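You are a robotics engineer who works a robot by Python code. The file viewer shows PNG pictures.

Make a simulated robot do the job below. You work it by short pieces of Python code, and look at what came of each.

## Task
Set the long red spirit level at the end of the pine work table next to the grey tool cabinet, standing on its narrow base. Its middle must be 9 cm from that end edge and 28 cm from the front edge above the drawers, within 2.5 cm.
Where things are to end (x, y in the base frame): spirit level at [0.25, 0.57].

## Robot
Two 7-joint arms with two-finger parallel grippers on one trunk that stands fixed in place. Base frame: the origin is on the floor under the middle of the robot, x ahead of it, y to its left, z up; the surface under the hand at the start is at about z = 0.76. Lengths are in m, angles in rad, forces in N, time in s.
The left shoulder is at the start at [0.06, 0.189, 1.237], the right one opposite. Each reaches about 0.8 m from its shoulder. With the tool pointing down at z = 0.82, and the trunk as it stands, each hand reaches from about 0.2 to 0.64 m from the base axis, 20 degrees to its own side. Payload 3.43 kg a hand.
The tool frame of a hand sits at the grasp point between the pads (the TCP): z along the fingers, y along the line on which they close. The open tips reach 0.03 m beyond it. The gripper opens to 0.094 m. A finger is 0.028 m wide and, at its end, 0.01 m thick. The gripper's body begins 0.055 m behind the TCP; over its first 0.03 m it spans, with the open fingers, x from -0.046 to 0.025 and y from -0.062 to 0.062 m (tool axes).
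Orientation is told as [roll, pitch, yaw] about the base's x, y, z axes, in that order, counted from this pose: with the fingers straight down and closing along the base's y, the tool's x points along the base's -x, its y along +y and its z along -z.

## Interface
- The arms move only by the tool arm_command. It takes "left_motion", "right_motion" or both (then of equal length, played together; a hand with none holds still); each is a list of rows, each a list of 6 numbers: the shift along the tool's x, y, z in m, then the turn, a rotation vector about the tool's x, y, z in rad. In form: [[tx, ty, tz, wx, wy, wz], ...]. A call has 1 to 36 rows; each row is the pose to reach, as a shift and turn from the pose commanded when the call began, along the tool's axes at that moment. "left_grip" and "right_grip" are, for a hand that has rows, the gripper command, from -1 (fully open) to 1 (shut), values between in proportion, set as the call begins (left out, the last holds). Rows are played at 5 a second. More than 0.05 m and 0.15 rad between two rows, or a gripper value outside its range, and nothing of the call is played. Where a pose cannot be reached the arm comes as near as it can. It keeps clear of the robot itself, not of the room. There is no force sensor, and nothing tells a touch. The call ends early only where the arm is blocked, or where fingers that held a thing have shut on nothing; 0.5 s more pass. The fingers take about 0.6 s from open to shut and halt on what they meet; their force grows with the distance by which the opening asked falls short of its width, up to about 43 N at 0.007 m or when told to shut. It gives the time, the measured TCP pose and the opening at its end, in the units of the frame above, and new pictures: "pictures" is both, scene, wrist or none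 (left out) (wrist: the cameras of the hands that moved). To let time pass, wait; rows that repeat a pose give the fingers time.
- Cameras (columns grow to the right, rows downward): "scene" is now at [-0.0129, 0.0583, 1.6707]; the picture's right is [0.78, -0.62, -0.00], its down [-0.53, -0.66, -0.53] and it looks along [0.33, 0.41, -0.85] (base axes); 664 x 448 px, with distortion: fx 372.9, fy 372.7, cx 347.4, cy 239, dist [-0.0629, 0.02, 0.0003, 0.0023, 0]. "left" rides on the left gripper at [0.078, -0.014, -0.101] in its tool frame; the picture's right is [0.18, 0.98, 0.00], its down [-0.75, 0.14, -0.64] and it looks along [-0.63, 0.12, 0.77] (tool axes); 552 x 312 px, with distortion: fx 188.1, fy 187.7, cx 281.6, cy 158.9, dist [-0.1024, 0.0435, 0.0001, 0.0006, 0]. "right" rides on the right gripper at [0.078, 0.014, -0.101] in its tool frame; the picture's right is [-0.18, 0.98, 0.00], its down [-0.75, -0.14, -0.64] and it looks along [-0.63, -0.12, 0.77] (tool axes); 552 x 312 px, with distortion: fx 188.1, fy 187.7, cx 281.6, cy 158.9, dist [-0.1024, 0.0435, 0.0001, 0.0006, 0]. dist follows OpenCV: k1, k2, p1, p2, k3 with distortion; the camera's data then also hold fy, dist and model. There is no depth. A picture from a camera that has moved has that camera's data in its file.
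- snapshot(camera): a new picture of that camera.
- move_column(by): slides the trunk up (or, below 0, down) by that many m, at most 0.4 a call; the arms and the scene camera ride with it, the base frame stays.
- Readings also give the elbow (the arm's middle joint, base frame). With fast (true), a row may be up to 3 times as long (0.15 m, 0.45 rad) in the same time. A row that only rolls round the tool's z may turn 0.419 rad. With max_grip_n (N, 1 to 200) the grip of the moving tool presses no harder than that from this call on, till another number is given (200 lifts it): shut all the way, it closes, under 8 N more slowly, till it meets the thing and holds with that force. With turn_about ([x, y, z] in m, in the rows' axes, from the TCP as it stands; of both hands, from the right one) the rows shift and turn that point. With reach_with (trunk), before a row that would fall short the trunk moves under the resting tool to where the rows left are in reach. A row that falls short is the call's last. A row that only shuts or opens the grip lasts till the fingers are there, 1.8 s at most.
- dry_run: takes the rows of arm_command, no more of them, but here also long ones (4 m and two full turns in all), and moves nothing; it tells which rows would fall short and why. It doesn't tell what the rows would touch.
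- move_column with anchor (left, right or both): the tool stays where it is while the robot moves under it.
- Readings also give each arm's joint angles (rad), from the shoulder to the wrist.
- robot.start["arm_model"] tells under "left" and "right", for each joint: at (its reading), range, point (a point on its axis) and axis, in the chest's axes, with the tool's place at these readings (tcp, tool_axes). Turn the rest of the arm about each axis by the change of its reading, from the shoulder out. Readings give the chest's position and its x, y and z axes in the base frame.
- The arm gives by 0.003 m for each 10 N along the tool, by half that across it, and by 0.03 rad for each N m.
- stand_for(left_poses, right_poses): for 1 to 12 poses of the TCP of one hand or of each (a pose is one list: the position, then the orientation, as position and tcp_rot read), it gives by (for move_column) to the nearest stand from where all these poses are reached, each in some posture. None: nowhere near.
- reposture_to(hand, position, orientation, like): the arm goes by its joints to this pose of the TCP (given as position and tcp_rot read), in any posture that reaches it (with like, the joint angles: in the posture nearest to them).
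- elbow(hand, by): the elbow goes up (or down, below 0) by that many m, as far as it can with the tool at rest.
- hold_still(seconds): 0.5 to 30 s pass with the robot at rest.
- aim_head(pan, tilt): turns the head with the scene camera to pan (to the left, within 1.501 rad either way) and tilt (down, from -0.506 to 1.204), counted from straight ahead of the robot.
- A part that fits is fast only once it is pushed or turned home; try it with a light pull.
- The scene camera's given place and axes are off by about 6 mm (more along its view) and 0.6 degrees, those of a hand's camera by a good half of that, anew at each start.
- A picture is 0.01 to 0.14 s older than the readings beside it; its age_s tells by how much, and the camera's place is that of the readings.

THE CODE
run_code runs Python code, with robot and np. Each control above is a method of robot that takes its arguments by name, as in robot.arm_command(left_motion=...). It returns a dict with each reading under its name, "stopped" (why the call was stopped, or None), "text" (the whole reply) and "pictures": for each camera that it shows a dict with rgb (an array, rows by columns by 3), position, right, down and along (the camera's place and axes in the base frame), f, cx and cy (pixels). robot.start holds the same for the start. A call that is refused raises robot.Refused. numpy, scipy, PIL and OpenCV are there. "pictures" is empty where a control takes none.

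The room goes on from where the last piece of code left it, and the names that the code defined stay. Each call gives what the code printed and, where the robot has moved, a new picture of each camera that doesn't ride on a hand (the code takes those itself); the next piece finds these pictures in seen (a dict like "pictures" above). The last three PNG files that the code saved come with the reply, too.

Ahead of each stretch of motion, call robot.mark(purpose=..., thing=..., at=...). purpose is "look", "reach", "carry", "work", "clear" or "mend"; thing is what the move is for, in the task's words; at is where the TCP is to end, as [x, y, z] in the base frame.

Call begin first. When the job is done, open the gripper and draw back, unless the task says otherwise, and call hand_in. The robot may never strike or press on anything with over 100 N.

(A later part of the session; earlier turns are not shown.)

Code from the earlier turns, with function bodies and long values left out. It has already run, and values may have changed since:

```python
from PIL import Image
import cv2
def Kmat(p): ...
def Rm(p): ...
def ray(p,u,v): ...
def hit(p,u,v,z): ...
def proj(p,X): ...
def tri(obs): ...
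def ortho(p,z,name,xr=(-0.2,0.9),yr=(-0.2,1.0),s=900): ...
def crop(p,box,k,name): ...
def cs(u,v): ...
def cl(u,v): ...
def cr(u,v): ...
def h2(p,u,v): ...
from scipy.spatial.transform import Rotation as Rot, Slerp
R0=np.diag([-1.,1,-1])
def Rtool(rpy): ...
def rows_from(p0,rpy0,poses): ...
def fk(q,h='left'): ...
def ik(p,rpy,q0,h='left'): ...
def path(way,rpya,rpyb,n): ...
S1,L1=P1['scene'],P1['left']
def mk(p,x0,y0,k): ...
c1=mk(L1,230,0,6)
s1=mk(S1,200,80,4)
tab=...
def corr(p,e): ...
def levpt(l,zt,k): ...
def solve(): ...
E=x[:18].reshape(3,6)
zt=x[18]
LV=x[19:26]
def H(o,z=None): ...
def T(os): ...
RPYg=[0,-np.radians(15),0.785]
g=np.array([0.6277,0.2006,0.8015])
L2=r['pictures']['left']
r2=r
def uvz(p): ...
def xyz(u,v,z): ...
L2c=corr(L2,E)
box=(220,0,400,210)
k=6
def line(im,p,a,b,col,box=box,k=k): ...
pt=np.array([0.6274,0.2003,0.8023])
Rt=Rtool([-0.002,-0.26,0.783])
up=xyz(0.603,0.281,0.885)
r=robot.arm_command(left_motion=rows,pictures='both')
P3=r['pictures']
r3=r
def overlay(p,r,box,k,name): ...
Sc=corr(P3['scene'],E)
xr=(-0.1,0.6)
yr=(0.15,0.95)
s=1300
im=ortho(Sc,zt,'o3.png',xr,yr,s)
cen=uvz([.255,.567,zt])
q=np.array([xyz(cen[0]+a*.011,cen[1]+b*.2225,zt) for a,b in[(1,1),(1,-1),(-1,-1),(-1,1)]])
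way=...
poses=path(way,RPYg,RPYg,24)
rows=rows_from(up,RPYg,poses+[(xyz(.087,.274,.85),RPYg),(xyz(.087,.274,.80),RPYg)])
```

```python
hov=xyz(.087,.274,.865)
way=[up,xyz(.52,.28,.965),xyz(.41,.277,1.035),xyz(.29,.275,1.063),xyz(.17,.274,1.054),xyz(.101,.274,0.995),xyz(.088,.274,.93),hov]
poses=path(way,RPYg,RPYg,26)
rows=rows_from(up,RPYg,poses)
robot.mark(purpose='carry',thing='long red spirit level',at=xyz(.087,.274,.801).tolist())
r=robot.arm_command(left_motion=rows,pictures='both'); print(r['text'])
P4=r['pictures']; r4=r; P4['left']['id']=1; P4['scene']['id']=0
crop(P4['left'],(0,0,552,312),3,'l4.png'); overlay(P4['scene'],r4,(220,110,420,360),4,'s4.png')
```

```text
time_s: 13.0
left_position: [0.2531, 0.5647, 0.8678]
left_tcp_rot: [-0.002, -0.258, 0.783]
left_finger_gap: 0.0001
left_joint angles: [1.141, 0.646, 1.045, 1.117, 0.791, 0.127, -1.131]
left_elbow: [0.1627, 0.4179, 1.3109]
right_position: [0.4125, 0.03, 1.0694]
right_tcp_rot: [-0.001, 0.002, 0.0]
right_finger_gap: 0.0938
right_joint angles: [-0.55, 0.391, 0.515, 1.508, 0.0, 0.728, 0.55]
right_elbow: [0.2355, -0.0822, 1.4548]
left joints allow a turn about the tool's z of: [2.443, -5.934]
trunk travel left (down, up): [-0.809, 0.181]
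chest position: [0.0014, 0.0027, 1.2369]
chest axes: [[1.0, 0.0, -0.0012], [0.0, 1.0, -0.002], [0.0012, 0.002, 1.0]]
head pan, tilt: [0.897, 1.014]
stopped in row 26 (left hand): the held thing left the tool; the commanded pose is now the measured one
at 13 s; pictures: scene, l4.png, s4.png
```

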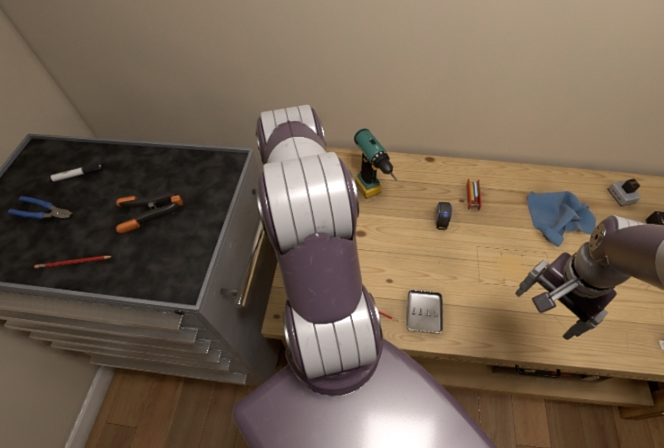

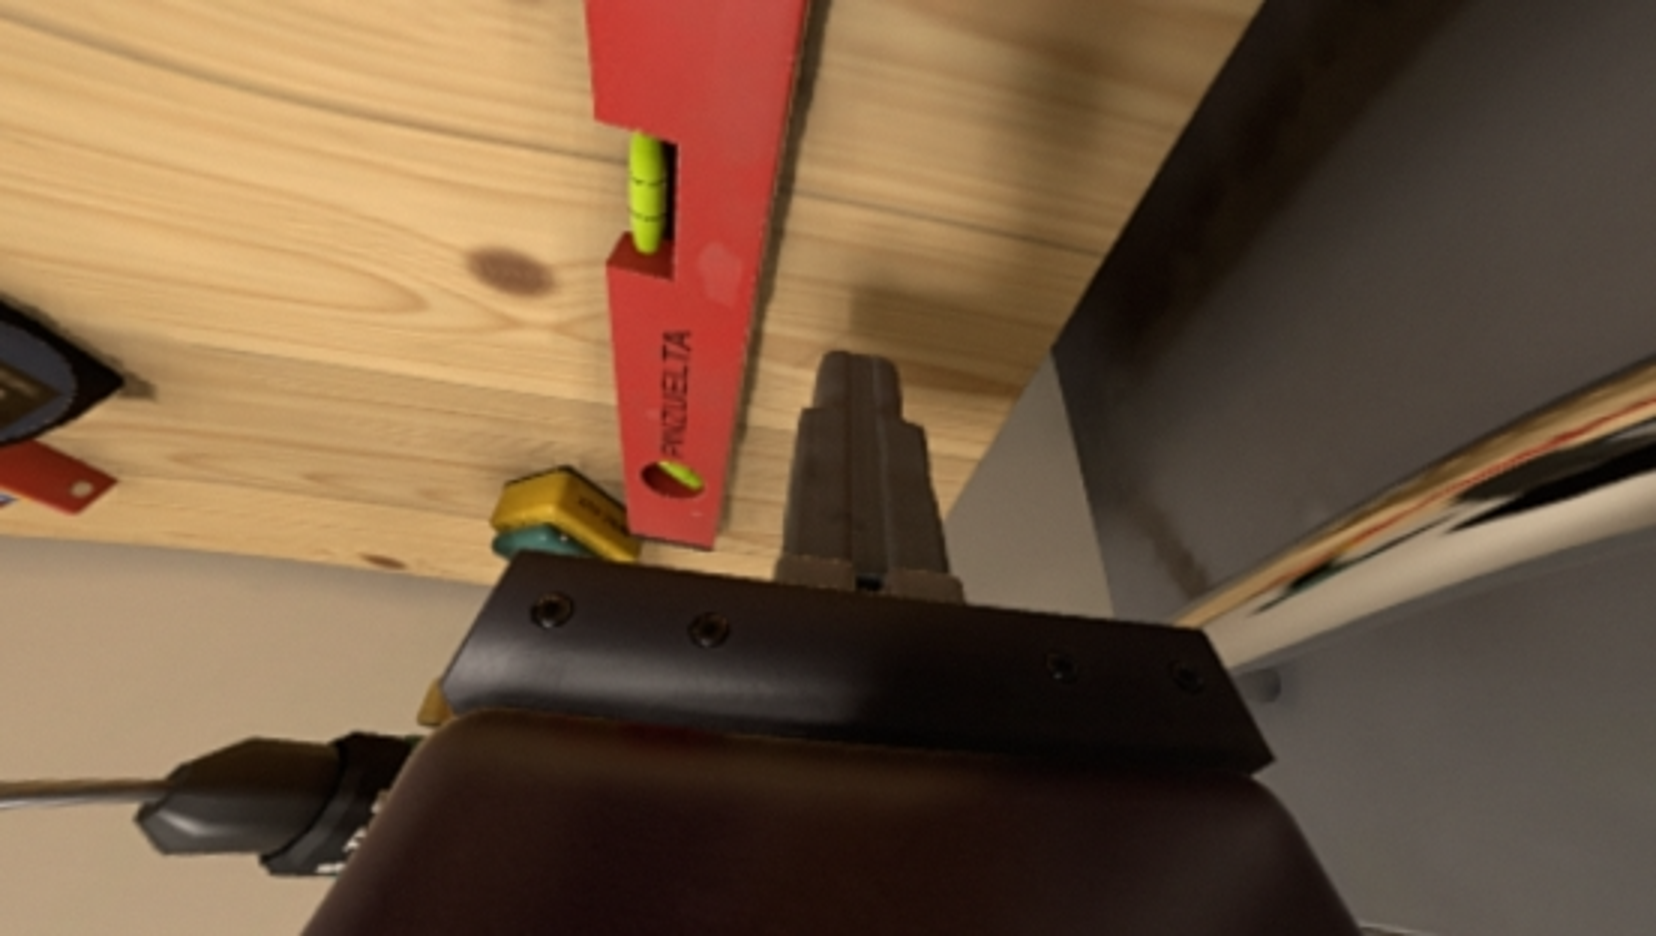

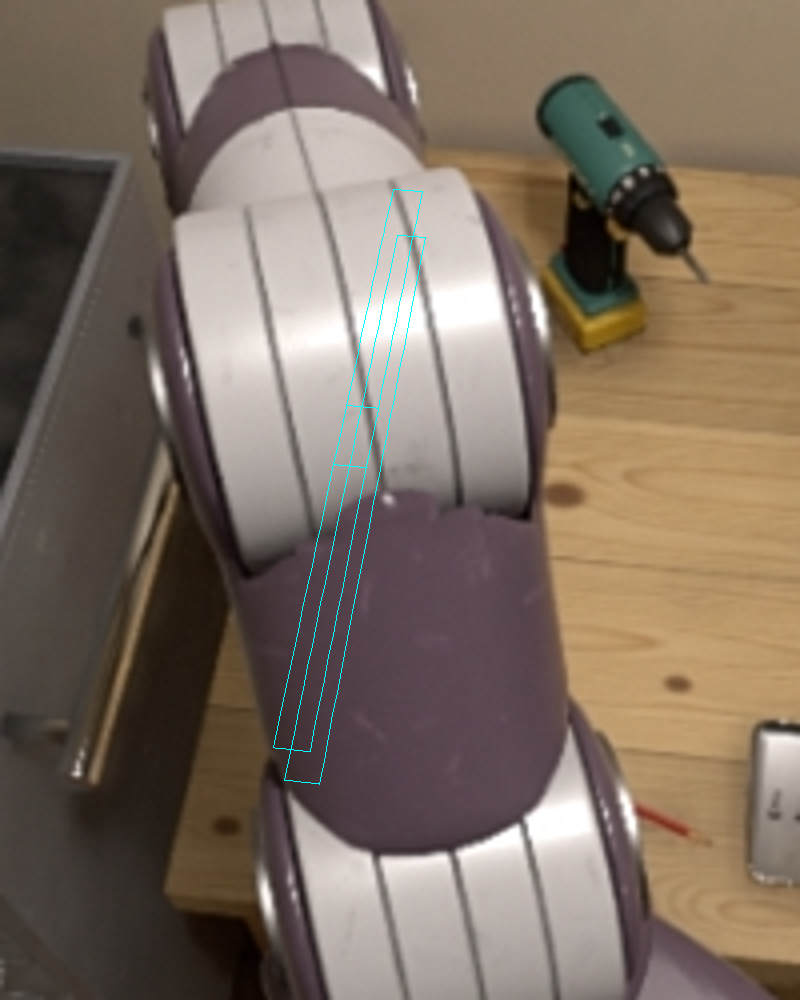

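```python
L4=robot.snapshot(camera='left')['pictures']['left']; L4['id']=1; L3=P3['left']
crop(L4,(110,0,330,210),6,'c4.png'); crop(L3,(120,0,552,160),3,'c5.png'); crop(L1,(120,0,552,160),3,'c6.png')
print(np.abs(L4['rgb'].astype(int)-P4['left']['rgb']).mean())
```

```text
4.840980351170568
at 13 s; pictures: c4.png, c5.png, c6.png
```

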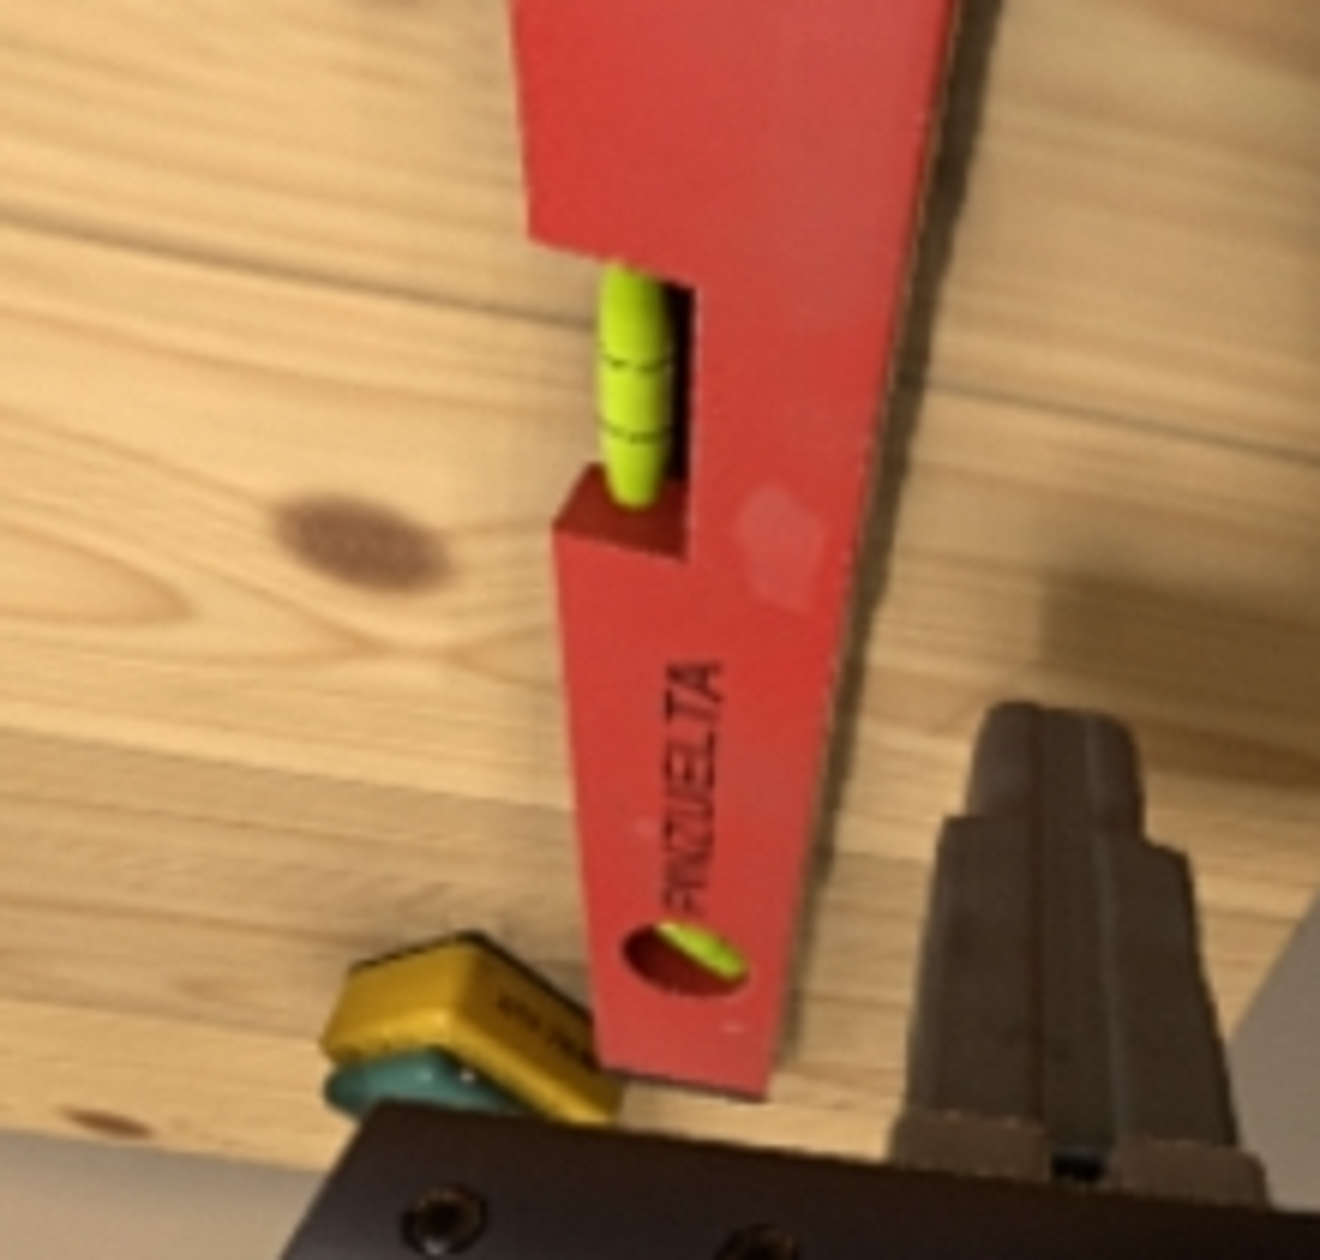

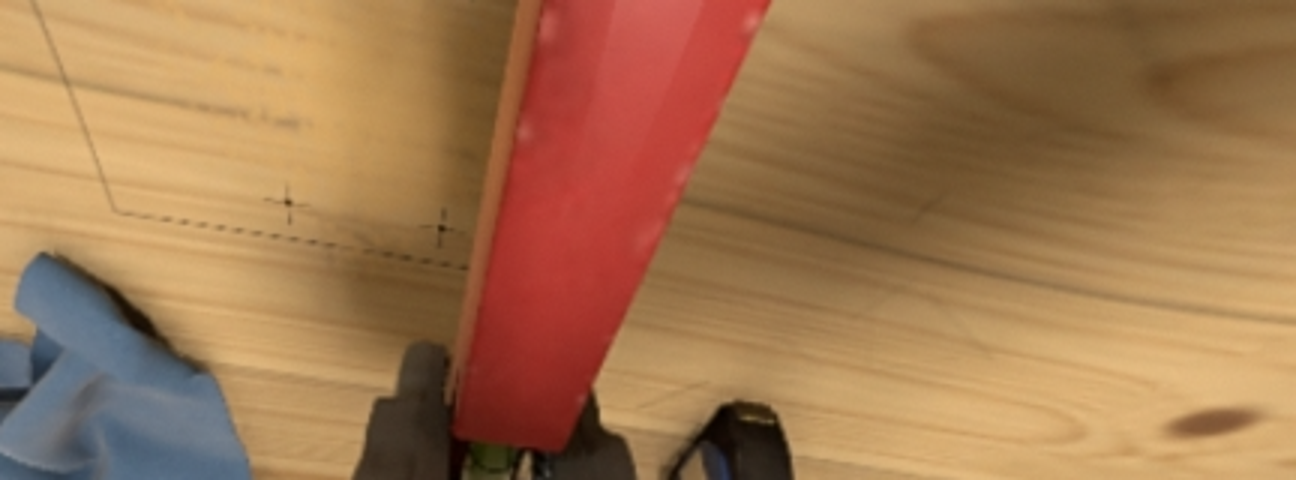

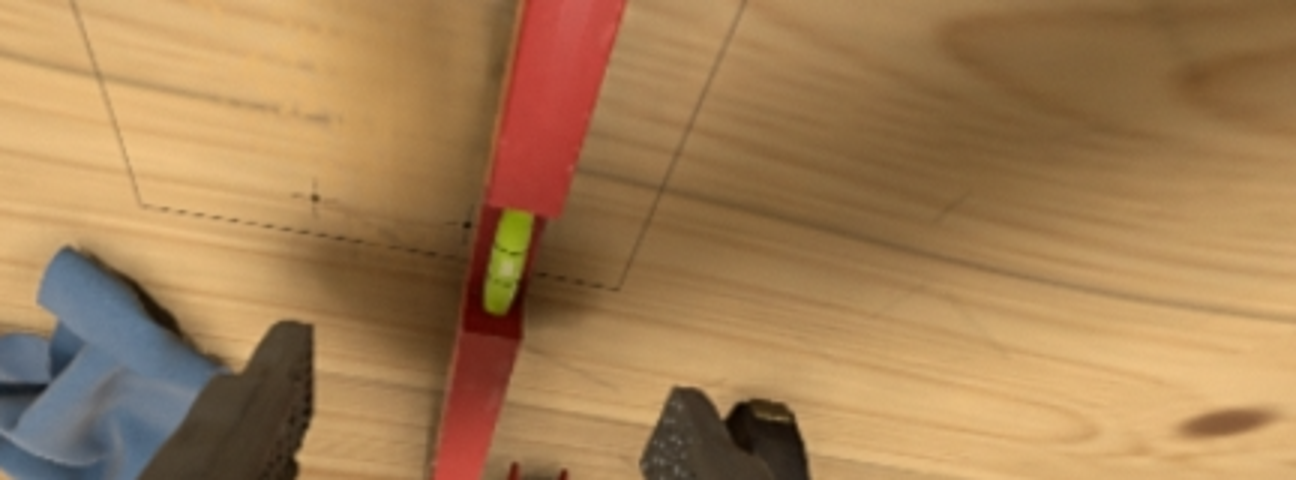

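```python
c4=mk(L4,110,0,6); c5=mk(L3,120,0,3); c6=mk(L1,120,0,3); cg=mk(L2,220,0,6)
tab['knotC']+= [c4(361,543),c5(1213,422)]
tab['knotE']+= [c4(107,1123)]
tab['pen2']+= [h2(L2,821,33)]
tab['pen3']=[c6(142,205),c5(115,211),h2(L2,248,235)]
tab['cross1']=[c6(315,198),c5(288,203),h2(L2,393.5,231.5)]
tab['cross2']=[c1(273,449),c5(442,228)]
x=solve(); E=x[:18].reshape(3,6); zt=x[18]; LV=x[19:26]
for k in('pen3','cross1','knotC'): print(k,tri(tab[k]))
print('drill corner now',H(c4(470,930)),'before',H(s1(665,474)))
for th in(0.0215,0.024,0.027):
    z=zt+th
    q={n:uvz(H(c4(*v),z)) for n,v in dict(t0=(509,2),nn=(530,237),nf=(553,527),tf=(606,1078),bf=(766,1102),b0=(951,2),b1=(858,530),fn=(696,288),ff=(688,562)).items()}
    print(th,{n:v[:2].round(4).tolist() for n,v in q.items()})
    d=q['tf']-q['t0']; d/=np.linalg.norm(d); n=np.array([d[1],-d[0],0]); d2=q['bf']-q['b0']
    print(' ang',np.degrees(np.arctan2(d[0],d[1])),np.degrees(np.arctan2(d2[0],d2[1])),'widths',[(q['t0']-q[k])@n for k in('b0','b1','bf','fn')],'notch',(q['nf']-q['nn'])@d,'half',(q['tf']-(q['nf']+q['nn'])/2)@d)
for z in (0,.0025,.005): print(uvz(H(c4(588,463),zt+z)))
# fingertips in tool frame
p4=np.array(r4['left_position']); R4=Rtool(r4['left_tcp_rot']); Lc=corr(L4,E)
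for uv in [(1060,708),(1075,1120)]:
    o=R4.T@(Lc['position']-p4); dd=R4.T@ray(Lc,*c4(*uv)[1:])
    print([o+dd*(xx-o[0])/dd[0] for xx in(.014,.010)])
```

```text
rms 0.7610657879780444 max 2.136135360501953
[[-0.0031 -0.0026 -0.0014  0.0044 -0.0025 -0.0002]
 [-0.0006 -0.0018 -0.0014  0.0027 -0.0007 -0.0011]
 [-0.0014  0.0012  0.0031 -0.0012 -0.0041 -0.0033]]
zt 0.7588669683901746 0.0017906312327537971 level [0.6313 0.2027 0.7863 0.4464 0.0215 0.0496 0.0479] [0.0009 0.0011 0.0022 0.0014 0.0004 0.0008 0.0006]
free [0.485  0.4862 0.9358]
pen3 (array([0.7584, 0.1241, 0.7573]), [array([0.1, 0.9]), array([ 0.2, -0.7]), array([-0.5, -0.2])])
cross1 (array([0.6972, 0.164 , 0.7561]), [array([0.1, 0.9]), array([ 0.3, -0.8]), array([-0.5, -0.2])])
knotC (array([0.3816, 0.5027, 0.7601]), [array([-0.8, -0.7]), array([-1.3, -2.6]), array([-1., -1.]), array([-3. , -1.5]), array([ 0.4, -1.8])])
drill corner now [0.4791 0.5922 0.7589] before [0.4786 0.5917 0.7589]
0.0215 {'t0': [0.1643, 0.2205], 'nn': [0.1664, 0.2471], 'nf': [0.1701, 0.2945], 'tf': [0.186, 0.4933], 'bf': [0.1364, 0.495], 'b0': [0.1121, 0.2112], 'b1': [0.1185, 0.2854], 'fn': [0.1436, 0.2501], 'ff': [0.1473, 0.2974]}
 ang 4.556368619755906 4.892133945992337 widths [np.float64(0.051247838962524134), np.float64(0.05077443488588713), np.float64(0.04957821825922244), np.float64(0.02293360140727357)] notch 0.04753441441654764 half 0.2232162232987462
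0.024 {'t0': [0.1633, 0.2198], 'nn': [0.1654, 0.246], 'nf': [0.1691, 0.2927], 'tf': [0.1847, 0.4884], 'bf': [0.1359, 0.4901], 'b0': [0.112, 0.2106], 'b1': [0.1182, 0.2836], 'fn': [0.143, 0.249], 'ff': [0.1466, 0.2955]}
 ang 4.556368619755894 4.892133945992348 widths [np.float64(0.05046273671087525), np.float64(0.0499965850494431), np.float64(0.048818694119745557), np.float64(0.022582265185731976)] notch 0.046806200768035836 half 0.21979661452959254
0.027 {'t0': [0.1622, 0.2189], 'nn': [0.1642, 0.2446], 'nf': [0.1678, 0.2904], 'tf': [0.1832, 0.4825], 'bf': [0.1352, 0.4842], 'b0': [0.1118, 0.2099], 'b1': [0.1179, 0.2816], 'fn': [0.1422, 0.2475], 'ff': [0.1458, 0.2932]}
 ang 4.556368619755899 4.892133945992334 widths [np.float64(0.04952061400889648), np.float64(0.04906316524571015), np.float64(0.047907265152373424), np.float64(0.02216066171988191)] notch 0.04593234438982171 half 0.2156930840066083
[0.1706 0.2954 0.7589]
[0.1697 0.2938 0.7614]
[0.1687 0.2921 0.7639]
[array([0.014 , 0.0002, 0.0314]), array([0.01  , 0.0011, 0.0394])]
[array([ 0.014 ,  0.    , -0.0388]), array([ 0.01  ,  0.001 , -0.0351])]
at 13 s; pictures: none, as the robot has not moved
```

```python
# was there creep during the first lift?
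a=cv2.cvtColor(L2['rgb'],cv2.COLOR_RGB2GRAY).astype(np.float32); b=cv2.cvtColor(L3['rgb'],cv2.COLOR_RGB2GRAY).astype(np.float32)
for sl in [(slice(135,180),slice(273,290)),(slice(2,55),slice(296,335))]:
    w=np.eye(2,3,dtype=np.float32)
    try: print('shift px',cv2.findTransformECC(a[sl].copy(),b[sl].copy(),w,cv2.MOTION_TRANSLATION)[1][:,2])
    except Exception as e: print('ecc failed')
def M(R,p): m=np.eye(4); m[:3,:3]=R; m[:3,3]=p; return m
def levM(c,yawd,rolld):
    # level frame: x along, z = top, y = left; roll 0 upright, roll 90: top points to the right
    return M(Rot.from_euler('xyz',[rolld,0,yawd],degrees=True).as_matrix(),c)
def rpy_of(m): return Rot.from_matrix(m[:3,:3]@R0).as_euler('xyz')
def pose_of(m): return (m[:3,3],rpy_of(m))
c_flat=xyz(0.1433,0.2730,0.7700); Wf=levM(c_flat,40.3,90)
gl=M(Rtool([0,0,np.radians(40.3)]),c_flat+Wf[:3,0]*0.043+[0,0,0.0215])
GL=np.linalg.inv(Wf)@gl; print(GL,gl[:3,3])
pl0=np.array(r4['left_position']); rl0=r4['left_tcp_rot']; pr0=np.array(robot.start['right_position']); rr0=[0,0,0]
for lean,sR in((10,-0.047),(15,-0.047),(15,-0.055)):
  GR=M(Rtool([0,-np.radians(lean),0]),[sR,0,0.013])
  for c,yw,ro in(([0.53,0.10,0.88],20,45),([0.53,0.12,0.88],25,45),([0.52,0.06,0.90],10,45)):
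    Wh=levM(c,yw,ro); hl=Wh@GL; hr=Wh@GR
    ql,el=ik(*pose_of(hl),np.array([0.1,1,0.3,1.3,1,.8,-1])); qr,er=ik(*pose_of(hr),np.array([-0.3,1,0.3,1.3,1,.8,-0.5]),'right')
    print(lean,sR,c,yw,ql.round(2),round(el,3),qr.round(2),round(er,3))
    prer=Wh@M(np.eye(3),[0,0,.09])@GR
    lp=[pose_of(gl),pose_of(levM([.27,.36,.87],15,90)@GL),pose_of(hl),pose_of(hl)]
    rp=[(pr0,rr0),pose_of(prer),pose_of(prer),pose_of(hr)]
    print('   ',robot.dry_run(left_motion=rows_from(pl0,rl0,lp),right_motion=rows_from(pr0,rr0,rp))['text'])
```

```text
shift px [-0.0777 -0.0903]
shift px [-0.2284  0.1386]
[[-1.     -0.     -0.      0.043 ]
 [-0.      0.     -1.      0.0215]
 [ 0.     -1.     -0.      0.    ]
 [ 0.      0.      0.      1.    ]] [0.3252 0.5505 0.7915]
10 -0.047 [0.53, 0.1, 0.88] 20 [ 0.17  1.22  0.3   1.15  1.28  0.81 -0.91] 0.0 [-0.26  1.2   0.4   1.07  1.27  0.84 -1.09] 0.0
    every row is in reach
10 -0.047 [0.53, 0.12, 0.88] 25 [ 0.21  1.18  0.34  1.18  1.35  0.79 -0.95] 0.0 [-0.29  1.28  0.31  1.    1.17  0.89 -1.01] 0.0
    every row is in reach
10 -0.047 [0.52, 0.06, 0.9] 10 [ 0.08  1.21  0.26  1.14  1.17  0.87 -0.85] 0.0 [-0.21  0.96  0.61  1.22  1.49  0.76 -1.24] 0.0
    every row is in reach
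15 -0.047 [0.53, 0.1, 0.88] 20 [ 0.17  1.22  0.3   1.15  1.28  0.81 -0.91] 0.0 [-0.26  1.13  0.51  1.08  1.43  0.79 -1.23] 0.0
    every row is in reach
15 -0.047 [0.53, 0.12, 0.88] 25 [ 0.21  1.18  0.34  1.18  1.35  0.79 -0.95] 0.0 [-0.29  1.21  0.41  1.03  1.32  0.83 -1.15] 0.0
    every row is in reach
15 -0.047 [0.52, 0.06, 0.9] 10 [ 0.08  1.21  0.26  1.14  1.17  0.87 -0.85] 0.0 [-0.22  0.89  0.73  1.2   1.66  0.74 -1.39] 0.0
    every row is in reach
15 -0.055 [0.53, 0.1, 0.88] 20 [ 0.17  1.22  0.3   1.15  1.28  0.81 -0.91] 0.0 [-0.26  1.1   0.54  1.1   1.45  0.79 -1.26] 0.0
    every row is in reach
15 -0.055 [0.53, 0.12, 0.88] 25 [ 0.21  1.18  0.34  1.18  1.35  0.79 -0.95] 0.0 [-0.29  1.18  0.45  1.06  1.34  0.82 -1.19] 0.0
    every row is in reach
15 -0.055 [0.52, 0.06, 0.9] 10 [ 0.08  1.21  0.26  1.14  1.17  0.87 -0.85] 0.0 [-0.22  0.87  0.76  1.22  1.68  0.74 -1.42] 0.0
    every row is in reach
at 13 s; pictures: scene
```

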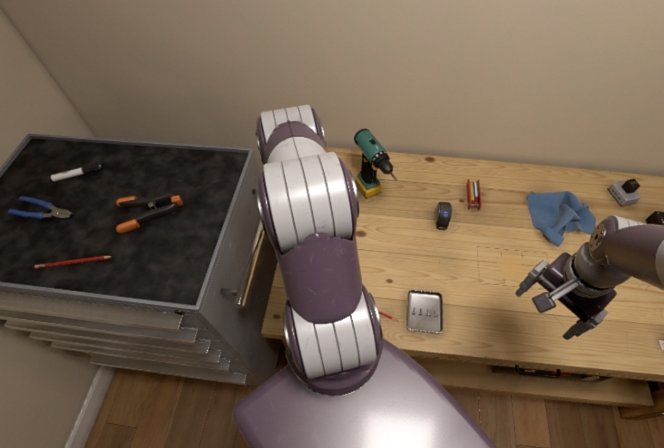

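```python
from scipy.interpolate import PchipInterpolator
def traj(keys,n,wrot=0.25):
    # smooth path through 4x4 key poses, eased in and out
    Ra=Rot.from_matrix(keys[0][:3,:3])
    V=np.array([np.r_[k[:3,3],wrot*(Rot.from_matrix(k[:3,:3])*Ra.inv()).as_rotvec()] for k in keys])
    d=np.r_[0,np.cumsum(np.linalg.norm(np.diff(V,axis=0),axis=1))]; sp=PchipInterpolator(d/d[-1],V)
    tt=np.linspace(0,1,500); al=np.r_[0,np.cumsum(np.linalg.norm(np.diff(sp(tt),axis=0),axis=1))]; al/=al[-1]; out=[]
    for i in range(1,n+1):
        t=i/n; v=sp(np.interp(t*t*(3-2*t),al,tt)); out.append(M((Rot.from_rotvec(v[3:]/wrot)*Ra).as_matrix(),v[:3]))
    return out
def rowsM(m0,ms): return rows_from(m0[:3,3],rpy_of(m0),[pose_of(m) for m in ms])
def shift(m,d): m=m.copy(); m[:3,3]+=d; return m
def meas(r,h): return M(Rtool(r[h+'_tcp_rot']),r[h+'_position'])
def brief(r):
    for k in('time_s','stopped','left_position','left_tcp_rot','left_finger_gap','left_joint angles','right_position','right_tcp_rot','right_finger_gap','right_joint angles'): print(k,r[k])
CL=meas(r4,'left'); CR=meas(robot.start,'right')
mid=M(Rtool([0,-0.04,np.radians(41)]),gl[:3,3]+[-0.008,0.0015,0.045])
rows=rowsM(CL,traj([CL,mid,gl],10))
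d=robot.dry_run(left_motion=rows)['text']; print(d)
if 'every row' in d:
    robot.mark(purpose='mend',thing='long red spirit level',at=gl[:3,3].tolist())
    r5=robot.arm_command(left_motion=rows,left_grip=-0.65,pictures='wrist'); brief(r5); CL=gl
    L5=r5['pictures']['left']; L5['id']=1
def ovl(p,W,box,k,name):
    im=np.array(Image.fromarray(p['rgb']).crop(box).resize(((box[2]-box[0])*k,(box[3]-box[1])*k),Image.BICUBIC)); pc=corr(p,E)
    f=lambda a,b,c:(W@[a,b*.01075,c*.0248,1])[:3]
    for s in(1,-1):
        for t in(1,-1):
            line(im,pc,f(-.223,s,t),f(.223,s,t),(0,255,255),box,k)
            line(im,pc,f(s*.223,1,t),f(s*.223,-1,t),(0,255,255),box,k); line(im,pc,f(s*.223,t,1),f(s*.223,t,-1),(0,255,255),box,k)
            line(im,pc,f(s*.024,t,1),f(s*.024,t,.09),(255,255,0),box,k)
        line(im,pc,f(s*.024,1,1),f(s*.024,-1,1),(255,255,0),box,k)
    Image.fromarray(im).save(name)
ovl(L5,Wf,(100,0,460,240),4,'l5.png')
```

```text
every row is in reach
time_s 15.5
stopped None
left_position [0.3247, 0.5506, 0.7901]
left_tcp_rot [-0.001, 0.001, 0.708]
left_finger_gap 0.0776
left_joint angles [0.941, 1.395, 0.138, 1.239, 0.002, 0.368, -0.236]
right_position [0.4124, 0.0297, 1.0695]
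right_tcp_rot [-0.001, 0.002, 0.0]
right_finger_gap 0.0938
right_joint angles [-0.55, 0.389, 0.515, 1.51, 0.0, 0.728, 0.55]
at 15 s; pictures: scene, l5.png
```

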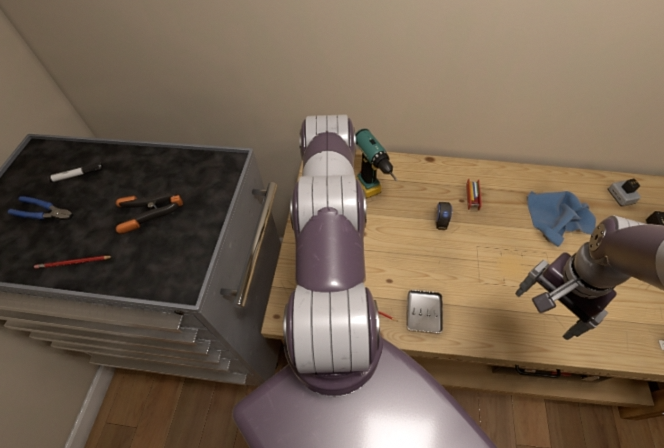

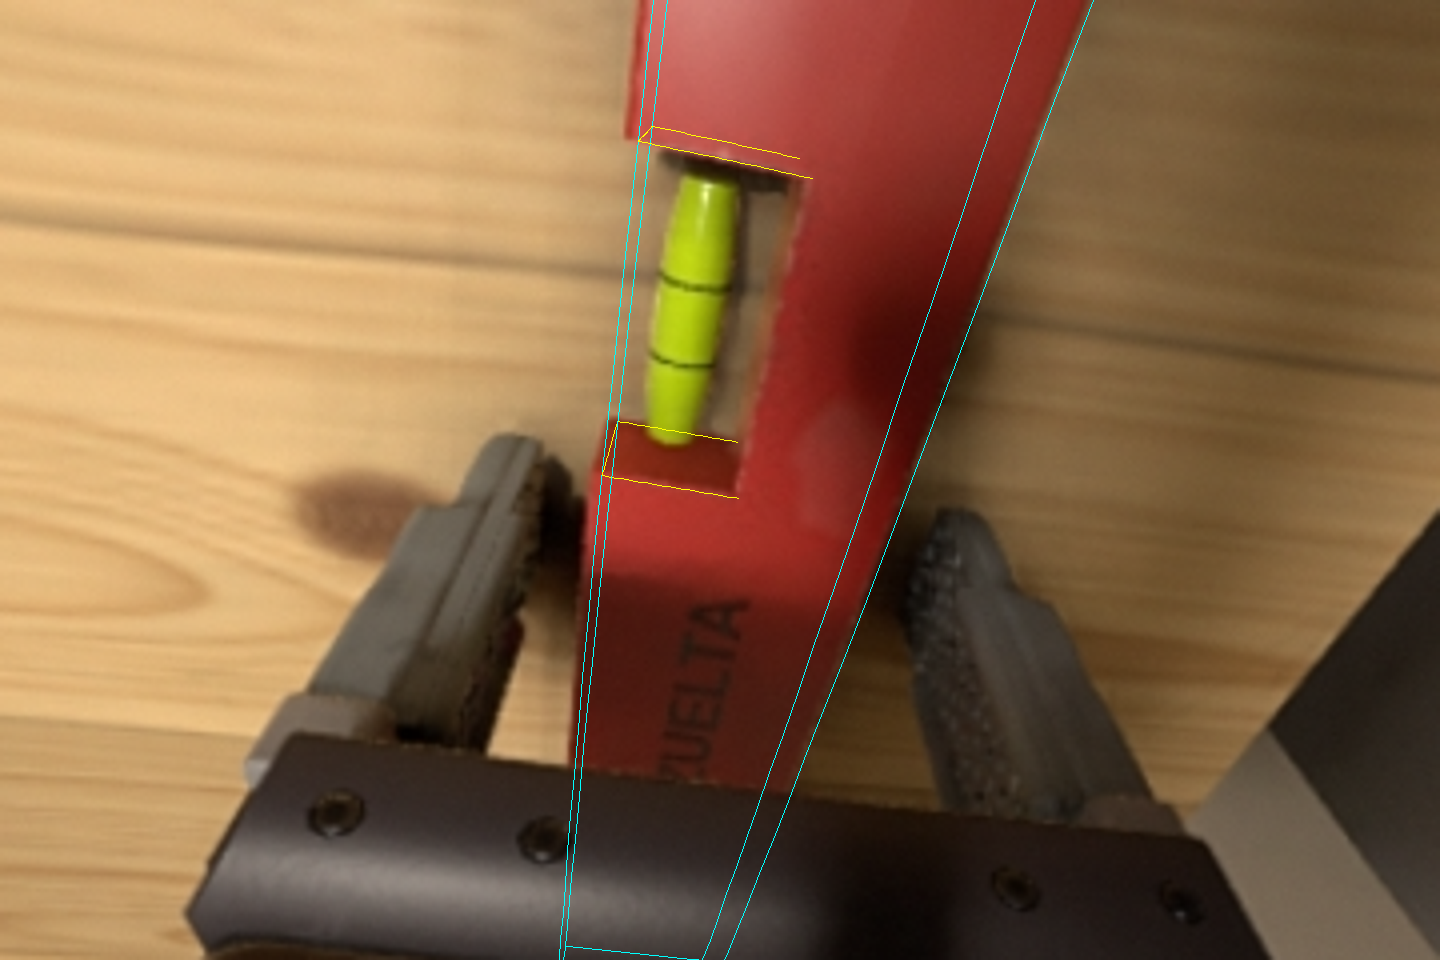

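```python
r6=robot.arm_command(left_motion=[[0]*6],left_grip=1,pictures='wrist'); brief(r6)
L6=r6['pictures']['left']; L6['id']=1
ovl(L6,meas(r6,'left')@np.linalg.inv(GL),(100,0,460,240),3,'l6.png')
if 0.045<r6['left_finger_gap']<0.058:
    tgt=shift(CL,[-0.02,-0.025,0.04])
    robot.mark(purpose='mend',thing='long red spirit level',at=tgt[:3,3].tolist())
    r7=robot.arm_command(left_motion=rowsM(CL,traj([CL,shift(CL,[-0.002,-0.002,0.015]),tgt],5)),pictures='both'); brief(r7); CL=tgt
    L7=r7['pictures']['left']; L7['id']=1
    ovl(L7,meas(r7,'left')@np.linalg.inv(GL),(100,0,460,240),3,'l7.png')
```

```text
time_s 16.4
stopped None
left_position [0.3247, 0.5517, 0.7903]
left_tcp_rot [0.002, 0.003, 0.707]
left_finger_gap 0.0517
left_joint angles [0.939, 1.396, 0.136, 1.236, -0.007, 0.374, -0.225]
right_position [0.4125, 0.0297, 1.0694]
right_tcp_rot [-0.001, 0.002, 0.0]
right_finger_gap 0.0938
right_joint angles [-0.55, 0.389, 0.515, 1.51, 0.0, 0.728, 0.55]
time_s 17.8
stopped None
left_position [0.3064, 0.5252, 0.8296]
left_tcp_rot [0.0, -0.004, 0.708]
left_finger_gap 0.0517
left_joint angles [0.941, 1.187, 0.216, 1.475, -0.005, 0.26, -0.227]
right_position [0.4126, 0.0299, 1.0695]
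right_tcp_rot [-0.001, 0.002, 0.0]
right_finger_gap 0.0938
right_joint angles [-0.55, 0.389, 0.515, 1.51, 0.0, 0.728, 0.55]
at 18 s; pictures: scene, l6.png, l7.png
```

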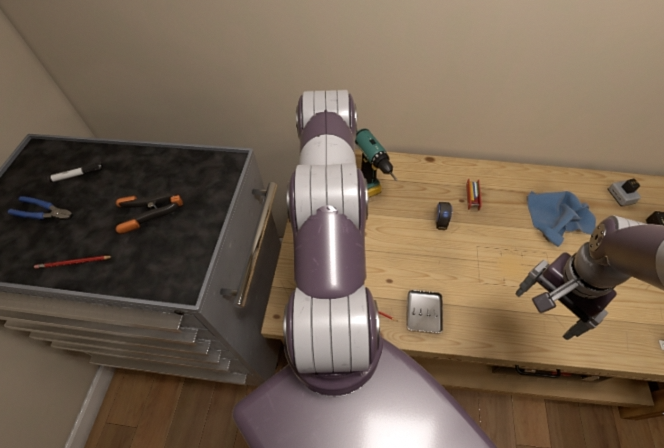

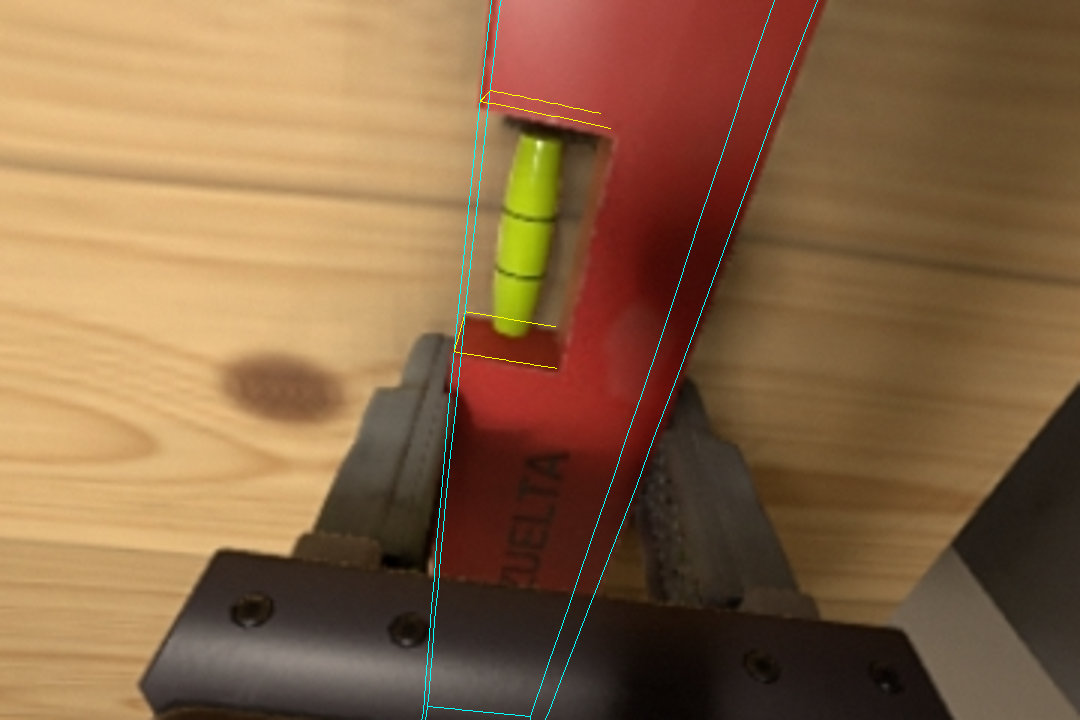

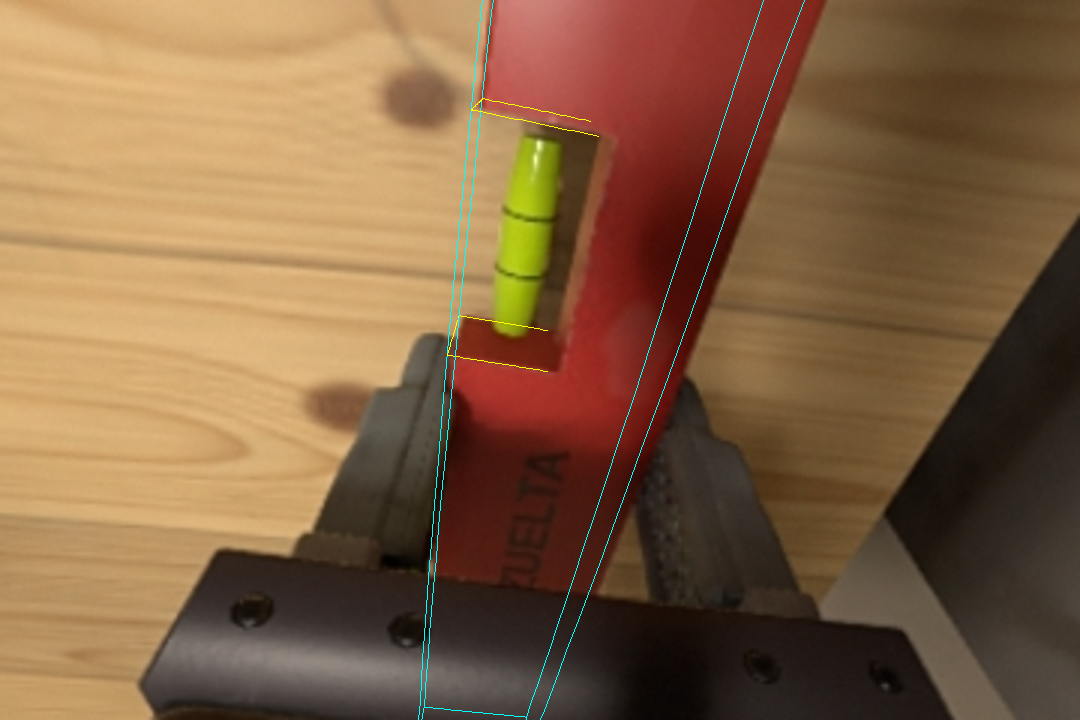

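```python
from scipy.spatial import cKDTree
def boxp(lo,hi,h=0.008):
    g=np.meshgrid(*[np.linspace(a,b,max(2,int((b-a)/h)+1)) for a,b in zip(lo,hi)]); return np.stack([x.ravel() for x in g],1)
def handp(gap,side):
    cy=-0.014 if side=='left' else 0.014
    return np.vstack([boxp([-.014,gap/2,-.055],[.014,gap/2+.015,.03]),boxp([-.014,-gap/2-.015,-.055],[.014,-gap/2,.03]),boxp([-.046,-.064,-.14],[.03,.064,-.055]),boxp([-.045,-.045,-.25],[.045,.045,-.14]),boxp([.055,cy-.018,-.135],[.105,cy+.018,-.088])])
LP=boxp([-.223,-.0135,-.026],[.223,.0135,.026])
def tf(m,P): return P@m[:3,:3].T+m[:3,3]
def dist(A,B): return cKDTree(A).query(B)[0].min()
drill=np.vstack([boxp([.475,.58,.76],[.56,.70,.93]),boxp([.465,.52,.905],[.55,.70,.968]),boxp([.48,.483,.93],[.495,.53,.942])])
tape=boxp([.56,.355,.76],[.645,.44,.83]); tray=boxp([.29,.14,.76],[.425,.28,.785]); hexk=boxp([.69,.33,.76],[.80,.44,.80]); cloth=boxp([.785,.09,.76],[1.0,.28,.80])
GR=M(Rtool([0,-np.radians(15),0]),[-0.049,0,0.0135])
Wh=levM([0.53,0.10,0.88],20,45); W0=CL@np.linalg.inv(GL)
n=28
Ws=traj([W0,levM([.262,.42,.84],30,90),levM([.31,.325,.856],18,88),levM([.43,.205,.87],17,68),Wh],n)
preR=Wh@M(np.eye(3),[-0.02,0,.075])@GR
Rs=traj([CR,preR],n)
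for W,Rm_ in zip(Ws,Rs):
    A=np.vstack([tf(W,LP),tf(W@GL,handp(.052,'left'))]); B=tf(Rm_,handp(.07,'right'))
    print(W[:3,3].round(3),'near end',tf(W,np.array([[-.223,0,0]]))[0].round(3),[round(float(dist(A,o)),3) for o in(drill,tape,tray,hexk,B)],round(B[:,2].min(),3))
rowsL=rowsM(CL,[W@GL for W in Ws]); rowsR=rowsM(CR,Rs)
print(robot.dry_run(left_motion=rowsL,right_motion=rowsR)['text'])
```

```text
[0.272 0.496 0.811] near end [0.101 0.352 0.811] [0.016, 0.199, 0.152, 0.293, 0.379] 1.039
[0.27  0.491 0.813] near end [0.098 0.35  0.813] [0.016, 0.198, 0.151, 0.289, 0.375] 1.037
[0.268 0.483 0.817] near end [0.093 0.345 0.817] [0.017, 0.189, 0.148, 0.282, 0.368] 1.034
[0.265 0.472 0.822] near end [0.087 0.338 0.822] [0.016, 0.177, 0.145, 0.273, 0.359] 1.03
[0.263 0.458 0.827] near end [0.081 0.33  0.827] [0.021, 0.16, 0.139, 0.262, 0.347] 1.025
[0.262 0.442 0.834] near end [0.075 0.321 0.834] [0.031, 0.14, 0.13, 0.249, 0.332] 1.019
[0.262 0.423 0.839] near end [0.07  0.31  0.839] [0.04, 0.118, 0.119, 0.236, 0.312] 1.013
[0.265 0.403 0.844] near end [0.067 0.3   0.844] [0.049, 0.096, 0.105, 0.222, 0.292] 1.006
[0.273 0.382 0.848] near end [0.069 0.29  0.848] [0.05, 0.074, 0.089, 0.206, 0.27] 0.999
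[0.285 0.361 0.851] near end [0.077 0.281 0.851] [0.068, 0.058, 0.074, 0.191, 0.247] 0.991
[0.301 0.339 0.854] near end [0.089 0.267 0.854] [0.08, 0.042, 0.062, 0.175, 0.223] 0.983
[0.318 0.314 0.857] near end [0.106 0.246 0.857] [0.1, 0.027, 0.06, 0.158, 0.198] 0.975
[0.337 0.292 0.86 ] near end [0.124 0.224 0.86 ] [0.122, 0.02, 0.061, 0.141, 0.177] 0.966
[0.357 0.272 0.863] near end [0.144 0.205 0.863] [0.127, 0.016, 0.061, 0.125, 0.159] 0.958
[0.377 0.254 0.865] near end [0.164 0.188 0.865] [0.13, 0.021, 0.061, 0.112, 0.142] 0.949
[0.397 0.236 0.867] near end [0.184 0.17  0.867] [0.135, 0.036, 0.062, 0.098, 0.127] 0.941
[0.416 0.219 0.869] near end [0.203 0.154 0.869] [0.141, 0.054, 0.062, 0.086, 0.113] 0.933
[0.434 0.201 0.87 ] near end [0.22  0.136 0.87 ] [0.149, 0.072, 0.063, 0.082, 0.099] 0.926
[0.45  0.184 0.872] near end [0.237 0.119 0.872] [0.157, 0.089, 0.063, 0.086, 0.086] 0.919
[0.466 0.168 0.874] near end [0.253 0.101 0.873] [0.165, 0.105, 0.064, 0.096, 0.076] 0.912
[0.48  0.153 0.875] near end [0.268 0.085 0.874] [0.174, 0.116, 0.065, 0.107, 0.069] 0.906
[0.492 0.14  0.876] near end [0.281 0.07  0.876] [0.182, 0.12, 0.066, 0.117, 0.065] 0.901
[0.503 0.129 0.878] near end [0.292 0.057 0.877] [0.182, 0.126, 0.07, 0.126, 0.061] 0.896
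[0.513 0.119 0.878] near end [0.302 0.045 0.878] [0.181, 0.13, 0.076, 0.133, 0.051] 0.892
[0.52  0.111 0.879] near end [0.31  0.036 0.879] [0.179, 0.133, 0.083, 0.138, 0.044] 0.889
[0.525 0.105 0.88 ] near end [0.316 0.029 0.879] [0.179, 0.135, 0.088, 0.142, 0.04] 0.886
[0.529 0.101 0.88 ] near end [0.319 0.025 0.88 ] [0.178, 0.136, 0.092, 0.145, 0.038] 0.885
[0.53 0.1  0.88] near end [0.32  0.024 0.88 ] [0.178, 0.136, 0.093, 0.146, 0.037] 0.884
every row is in reach
at 18 s; pictures: scene
```

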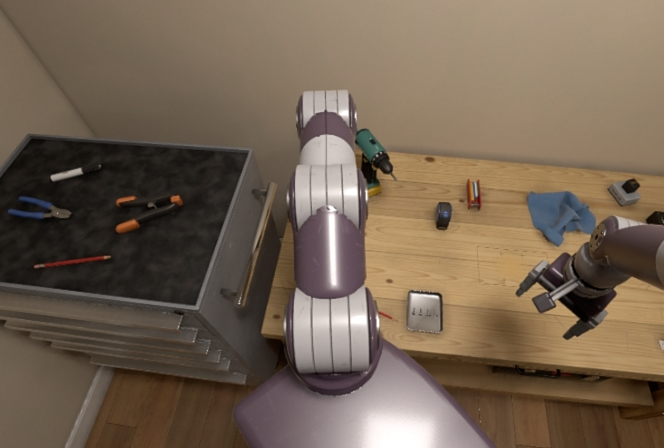

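```python
Ws=traj([W0,levM([.258,.42,.845],31,90),levM([.312,.325,.876],18,88),levM([.43,.205,.882],17,68),Wh],n)
print(np.min([[dist(np.vstack([tf(W,LP),tf(W@GL,handp(.052,'left'))]),o) for o in(drill,tape,tray,hexk,tf(Rm_,handp(.07,'right')))] for W,Rm_ in zip(Ws,Rs)],0))
rowsL=rowsM(CL,[W@GL for W in Ws]); rowsR=rowsM(CR,Rs)
d=robot.dry_run(left_motion=rowsL,right_motion=rowsR)['text']; print(d)
if 'every row' in d:
    robot.mark(purpose='mend',thing='long red spirit level',at=(Wh@GL)[:3,3].tolist())
    r8=robot.arm_command(left_motion=rowsL,right_motion=rowsR,right_grip=-0.3,pictures='both'); brief(r8); CL=Wh@GL; CR=preR
    P8=r8['pictures']
    for c,i in(('scene',0),('left',1),('right',2)): P8[c]['id']=i
    Wn=meas(r8,'left')@np.linalg.inv(GL)
    ovl(P8['left'],Wn,(0,0,552,312),2,'l8.png'); ovl(P8['right'],Wn,(0,0,552,312),3,'r8.png'); ovl(P8['scene'],Wn,(380,150,664,400),4,'s8.png')
```

```text
[0.0161 0.0327 0.0707 0.0894 0.0369]
every row is in reach
time_s 24.4
stopped None
left_position [0.5665, 0.1275, 0.8935]
left_tcp_rot [-0.779, 0.002, 0.355]
left_finger_gap 0.0517
left_joint angles [0.164, 1.11, 0.539, 0.986, 1.253, 0.817, -0.86]
right_position [0.4839, 0.0172, 0.9444]
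right_tcp_rot [0.798, -0.184, 0.164]
right_finger_gap 0.0612
right_joint angles [-0.131, 0.735, 0.935, 0.958, 1.243, 0.862, -1.136]
at 24 s; pictures: scene, l8.png, r8.png, s8.png
```

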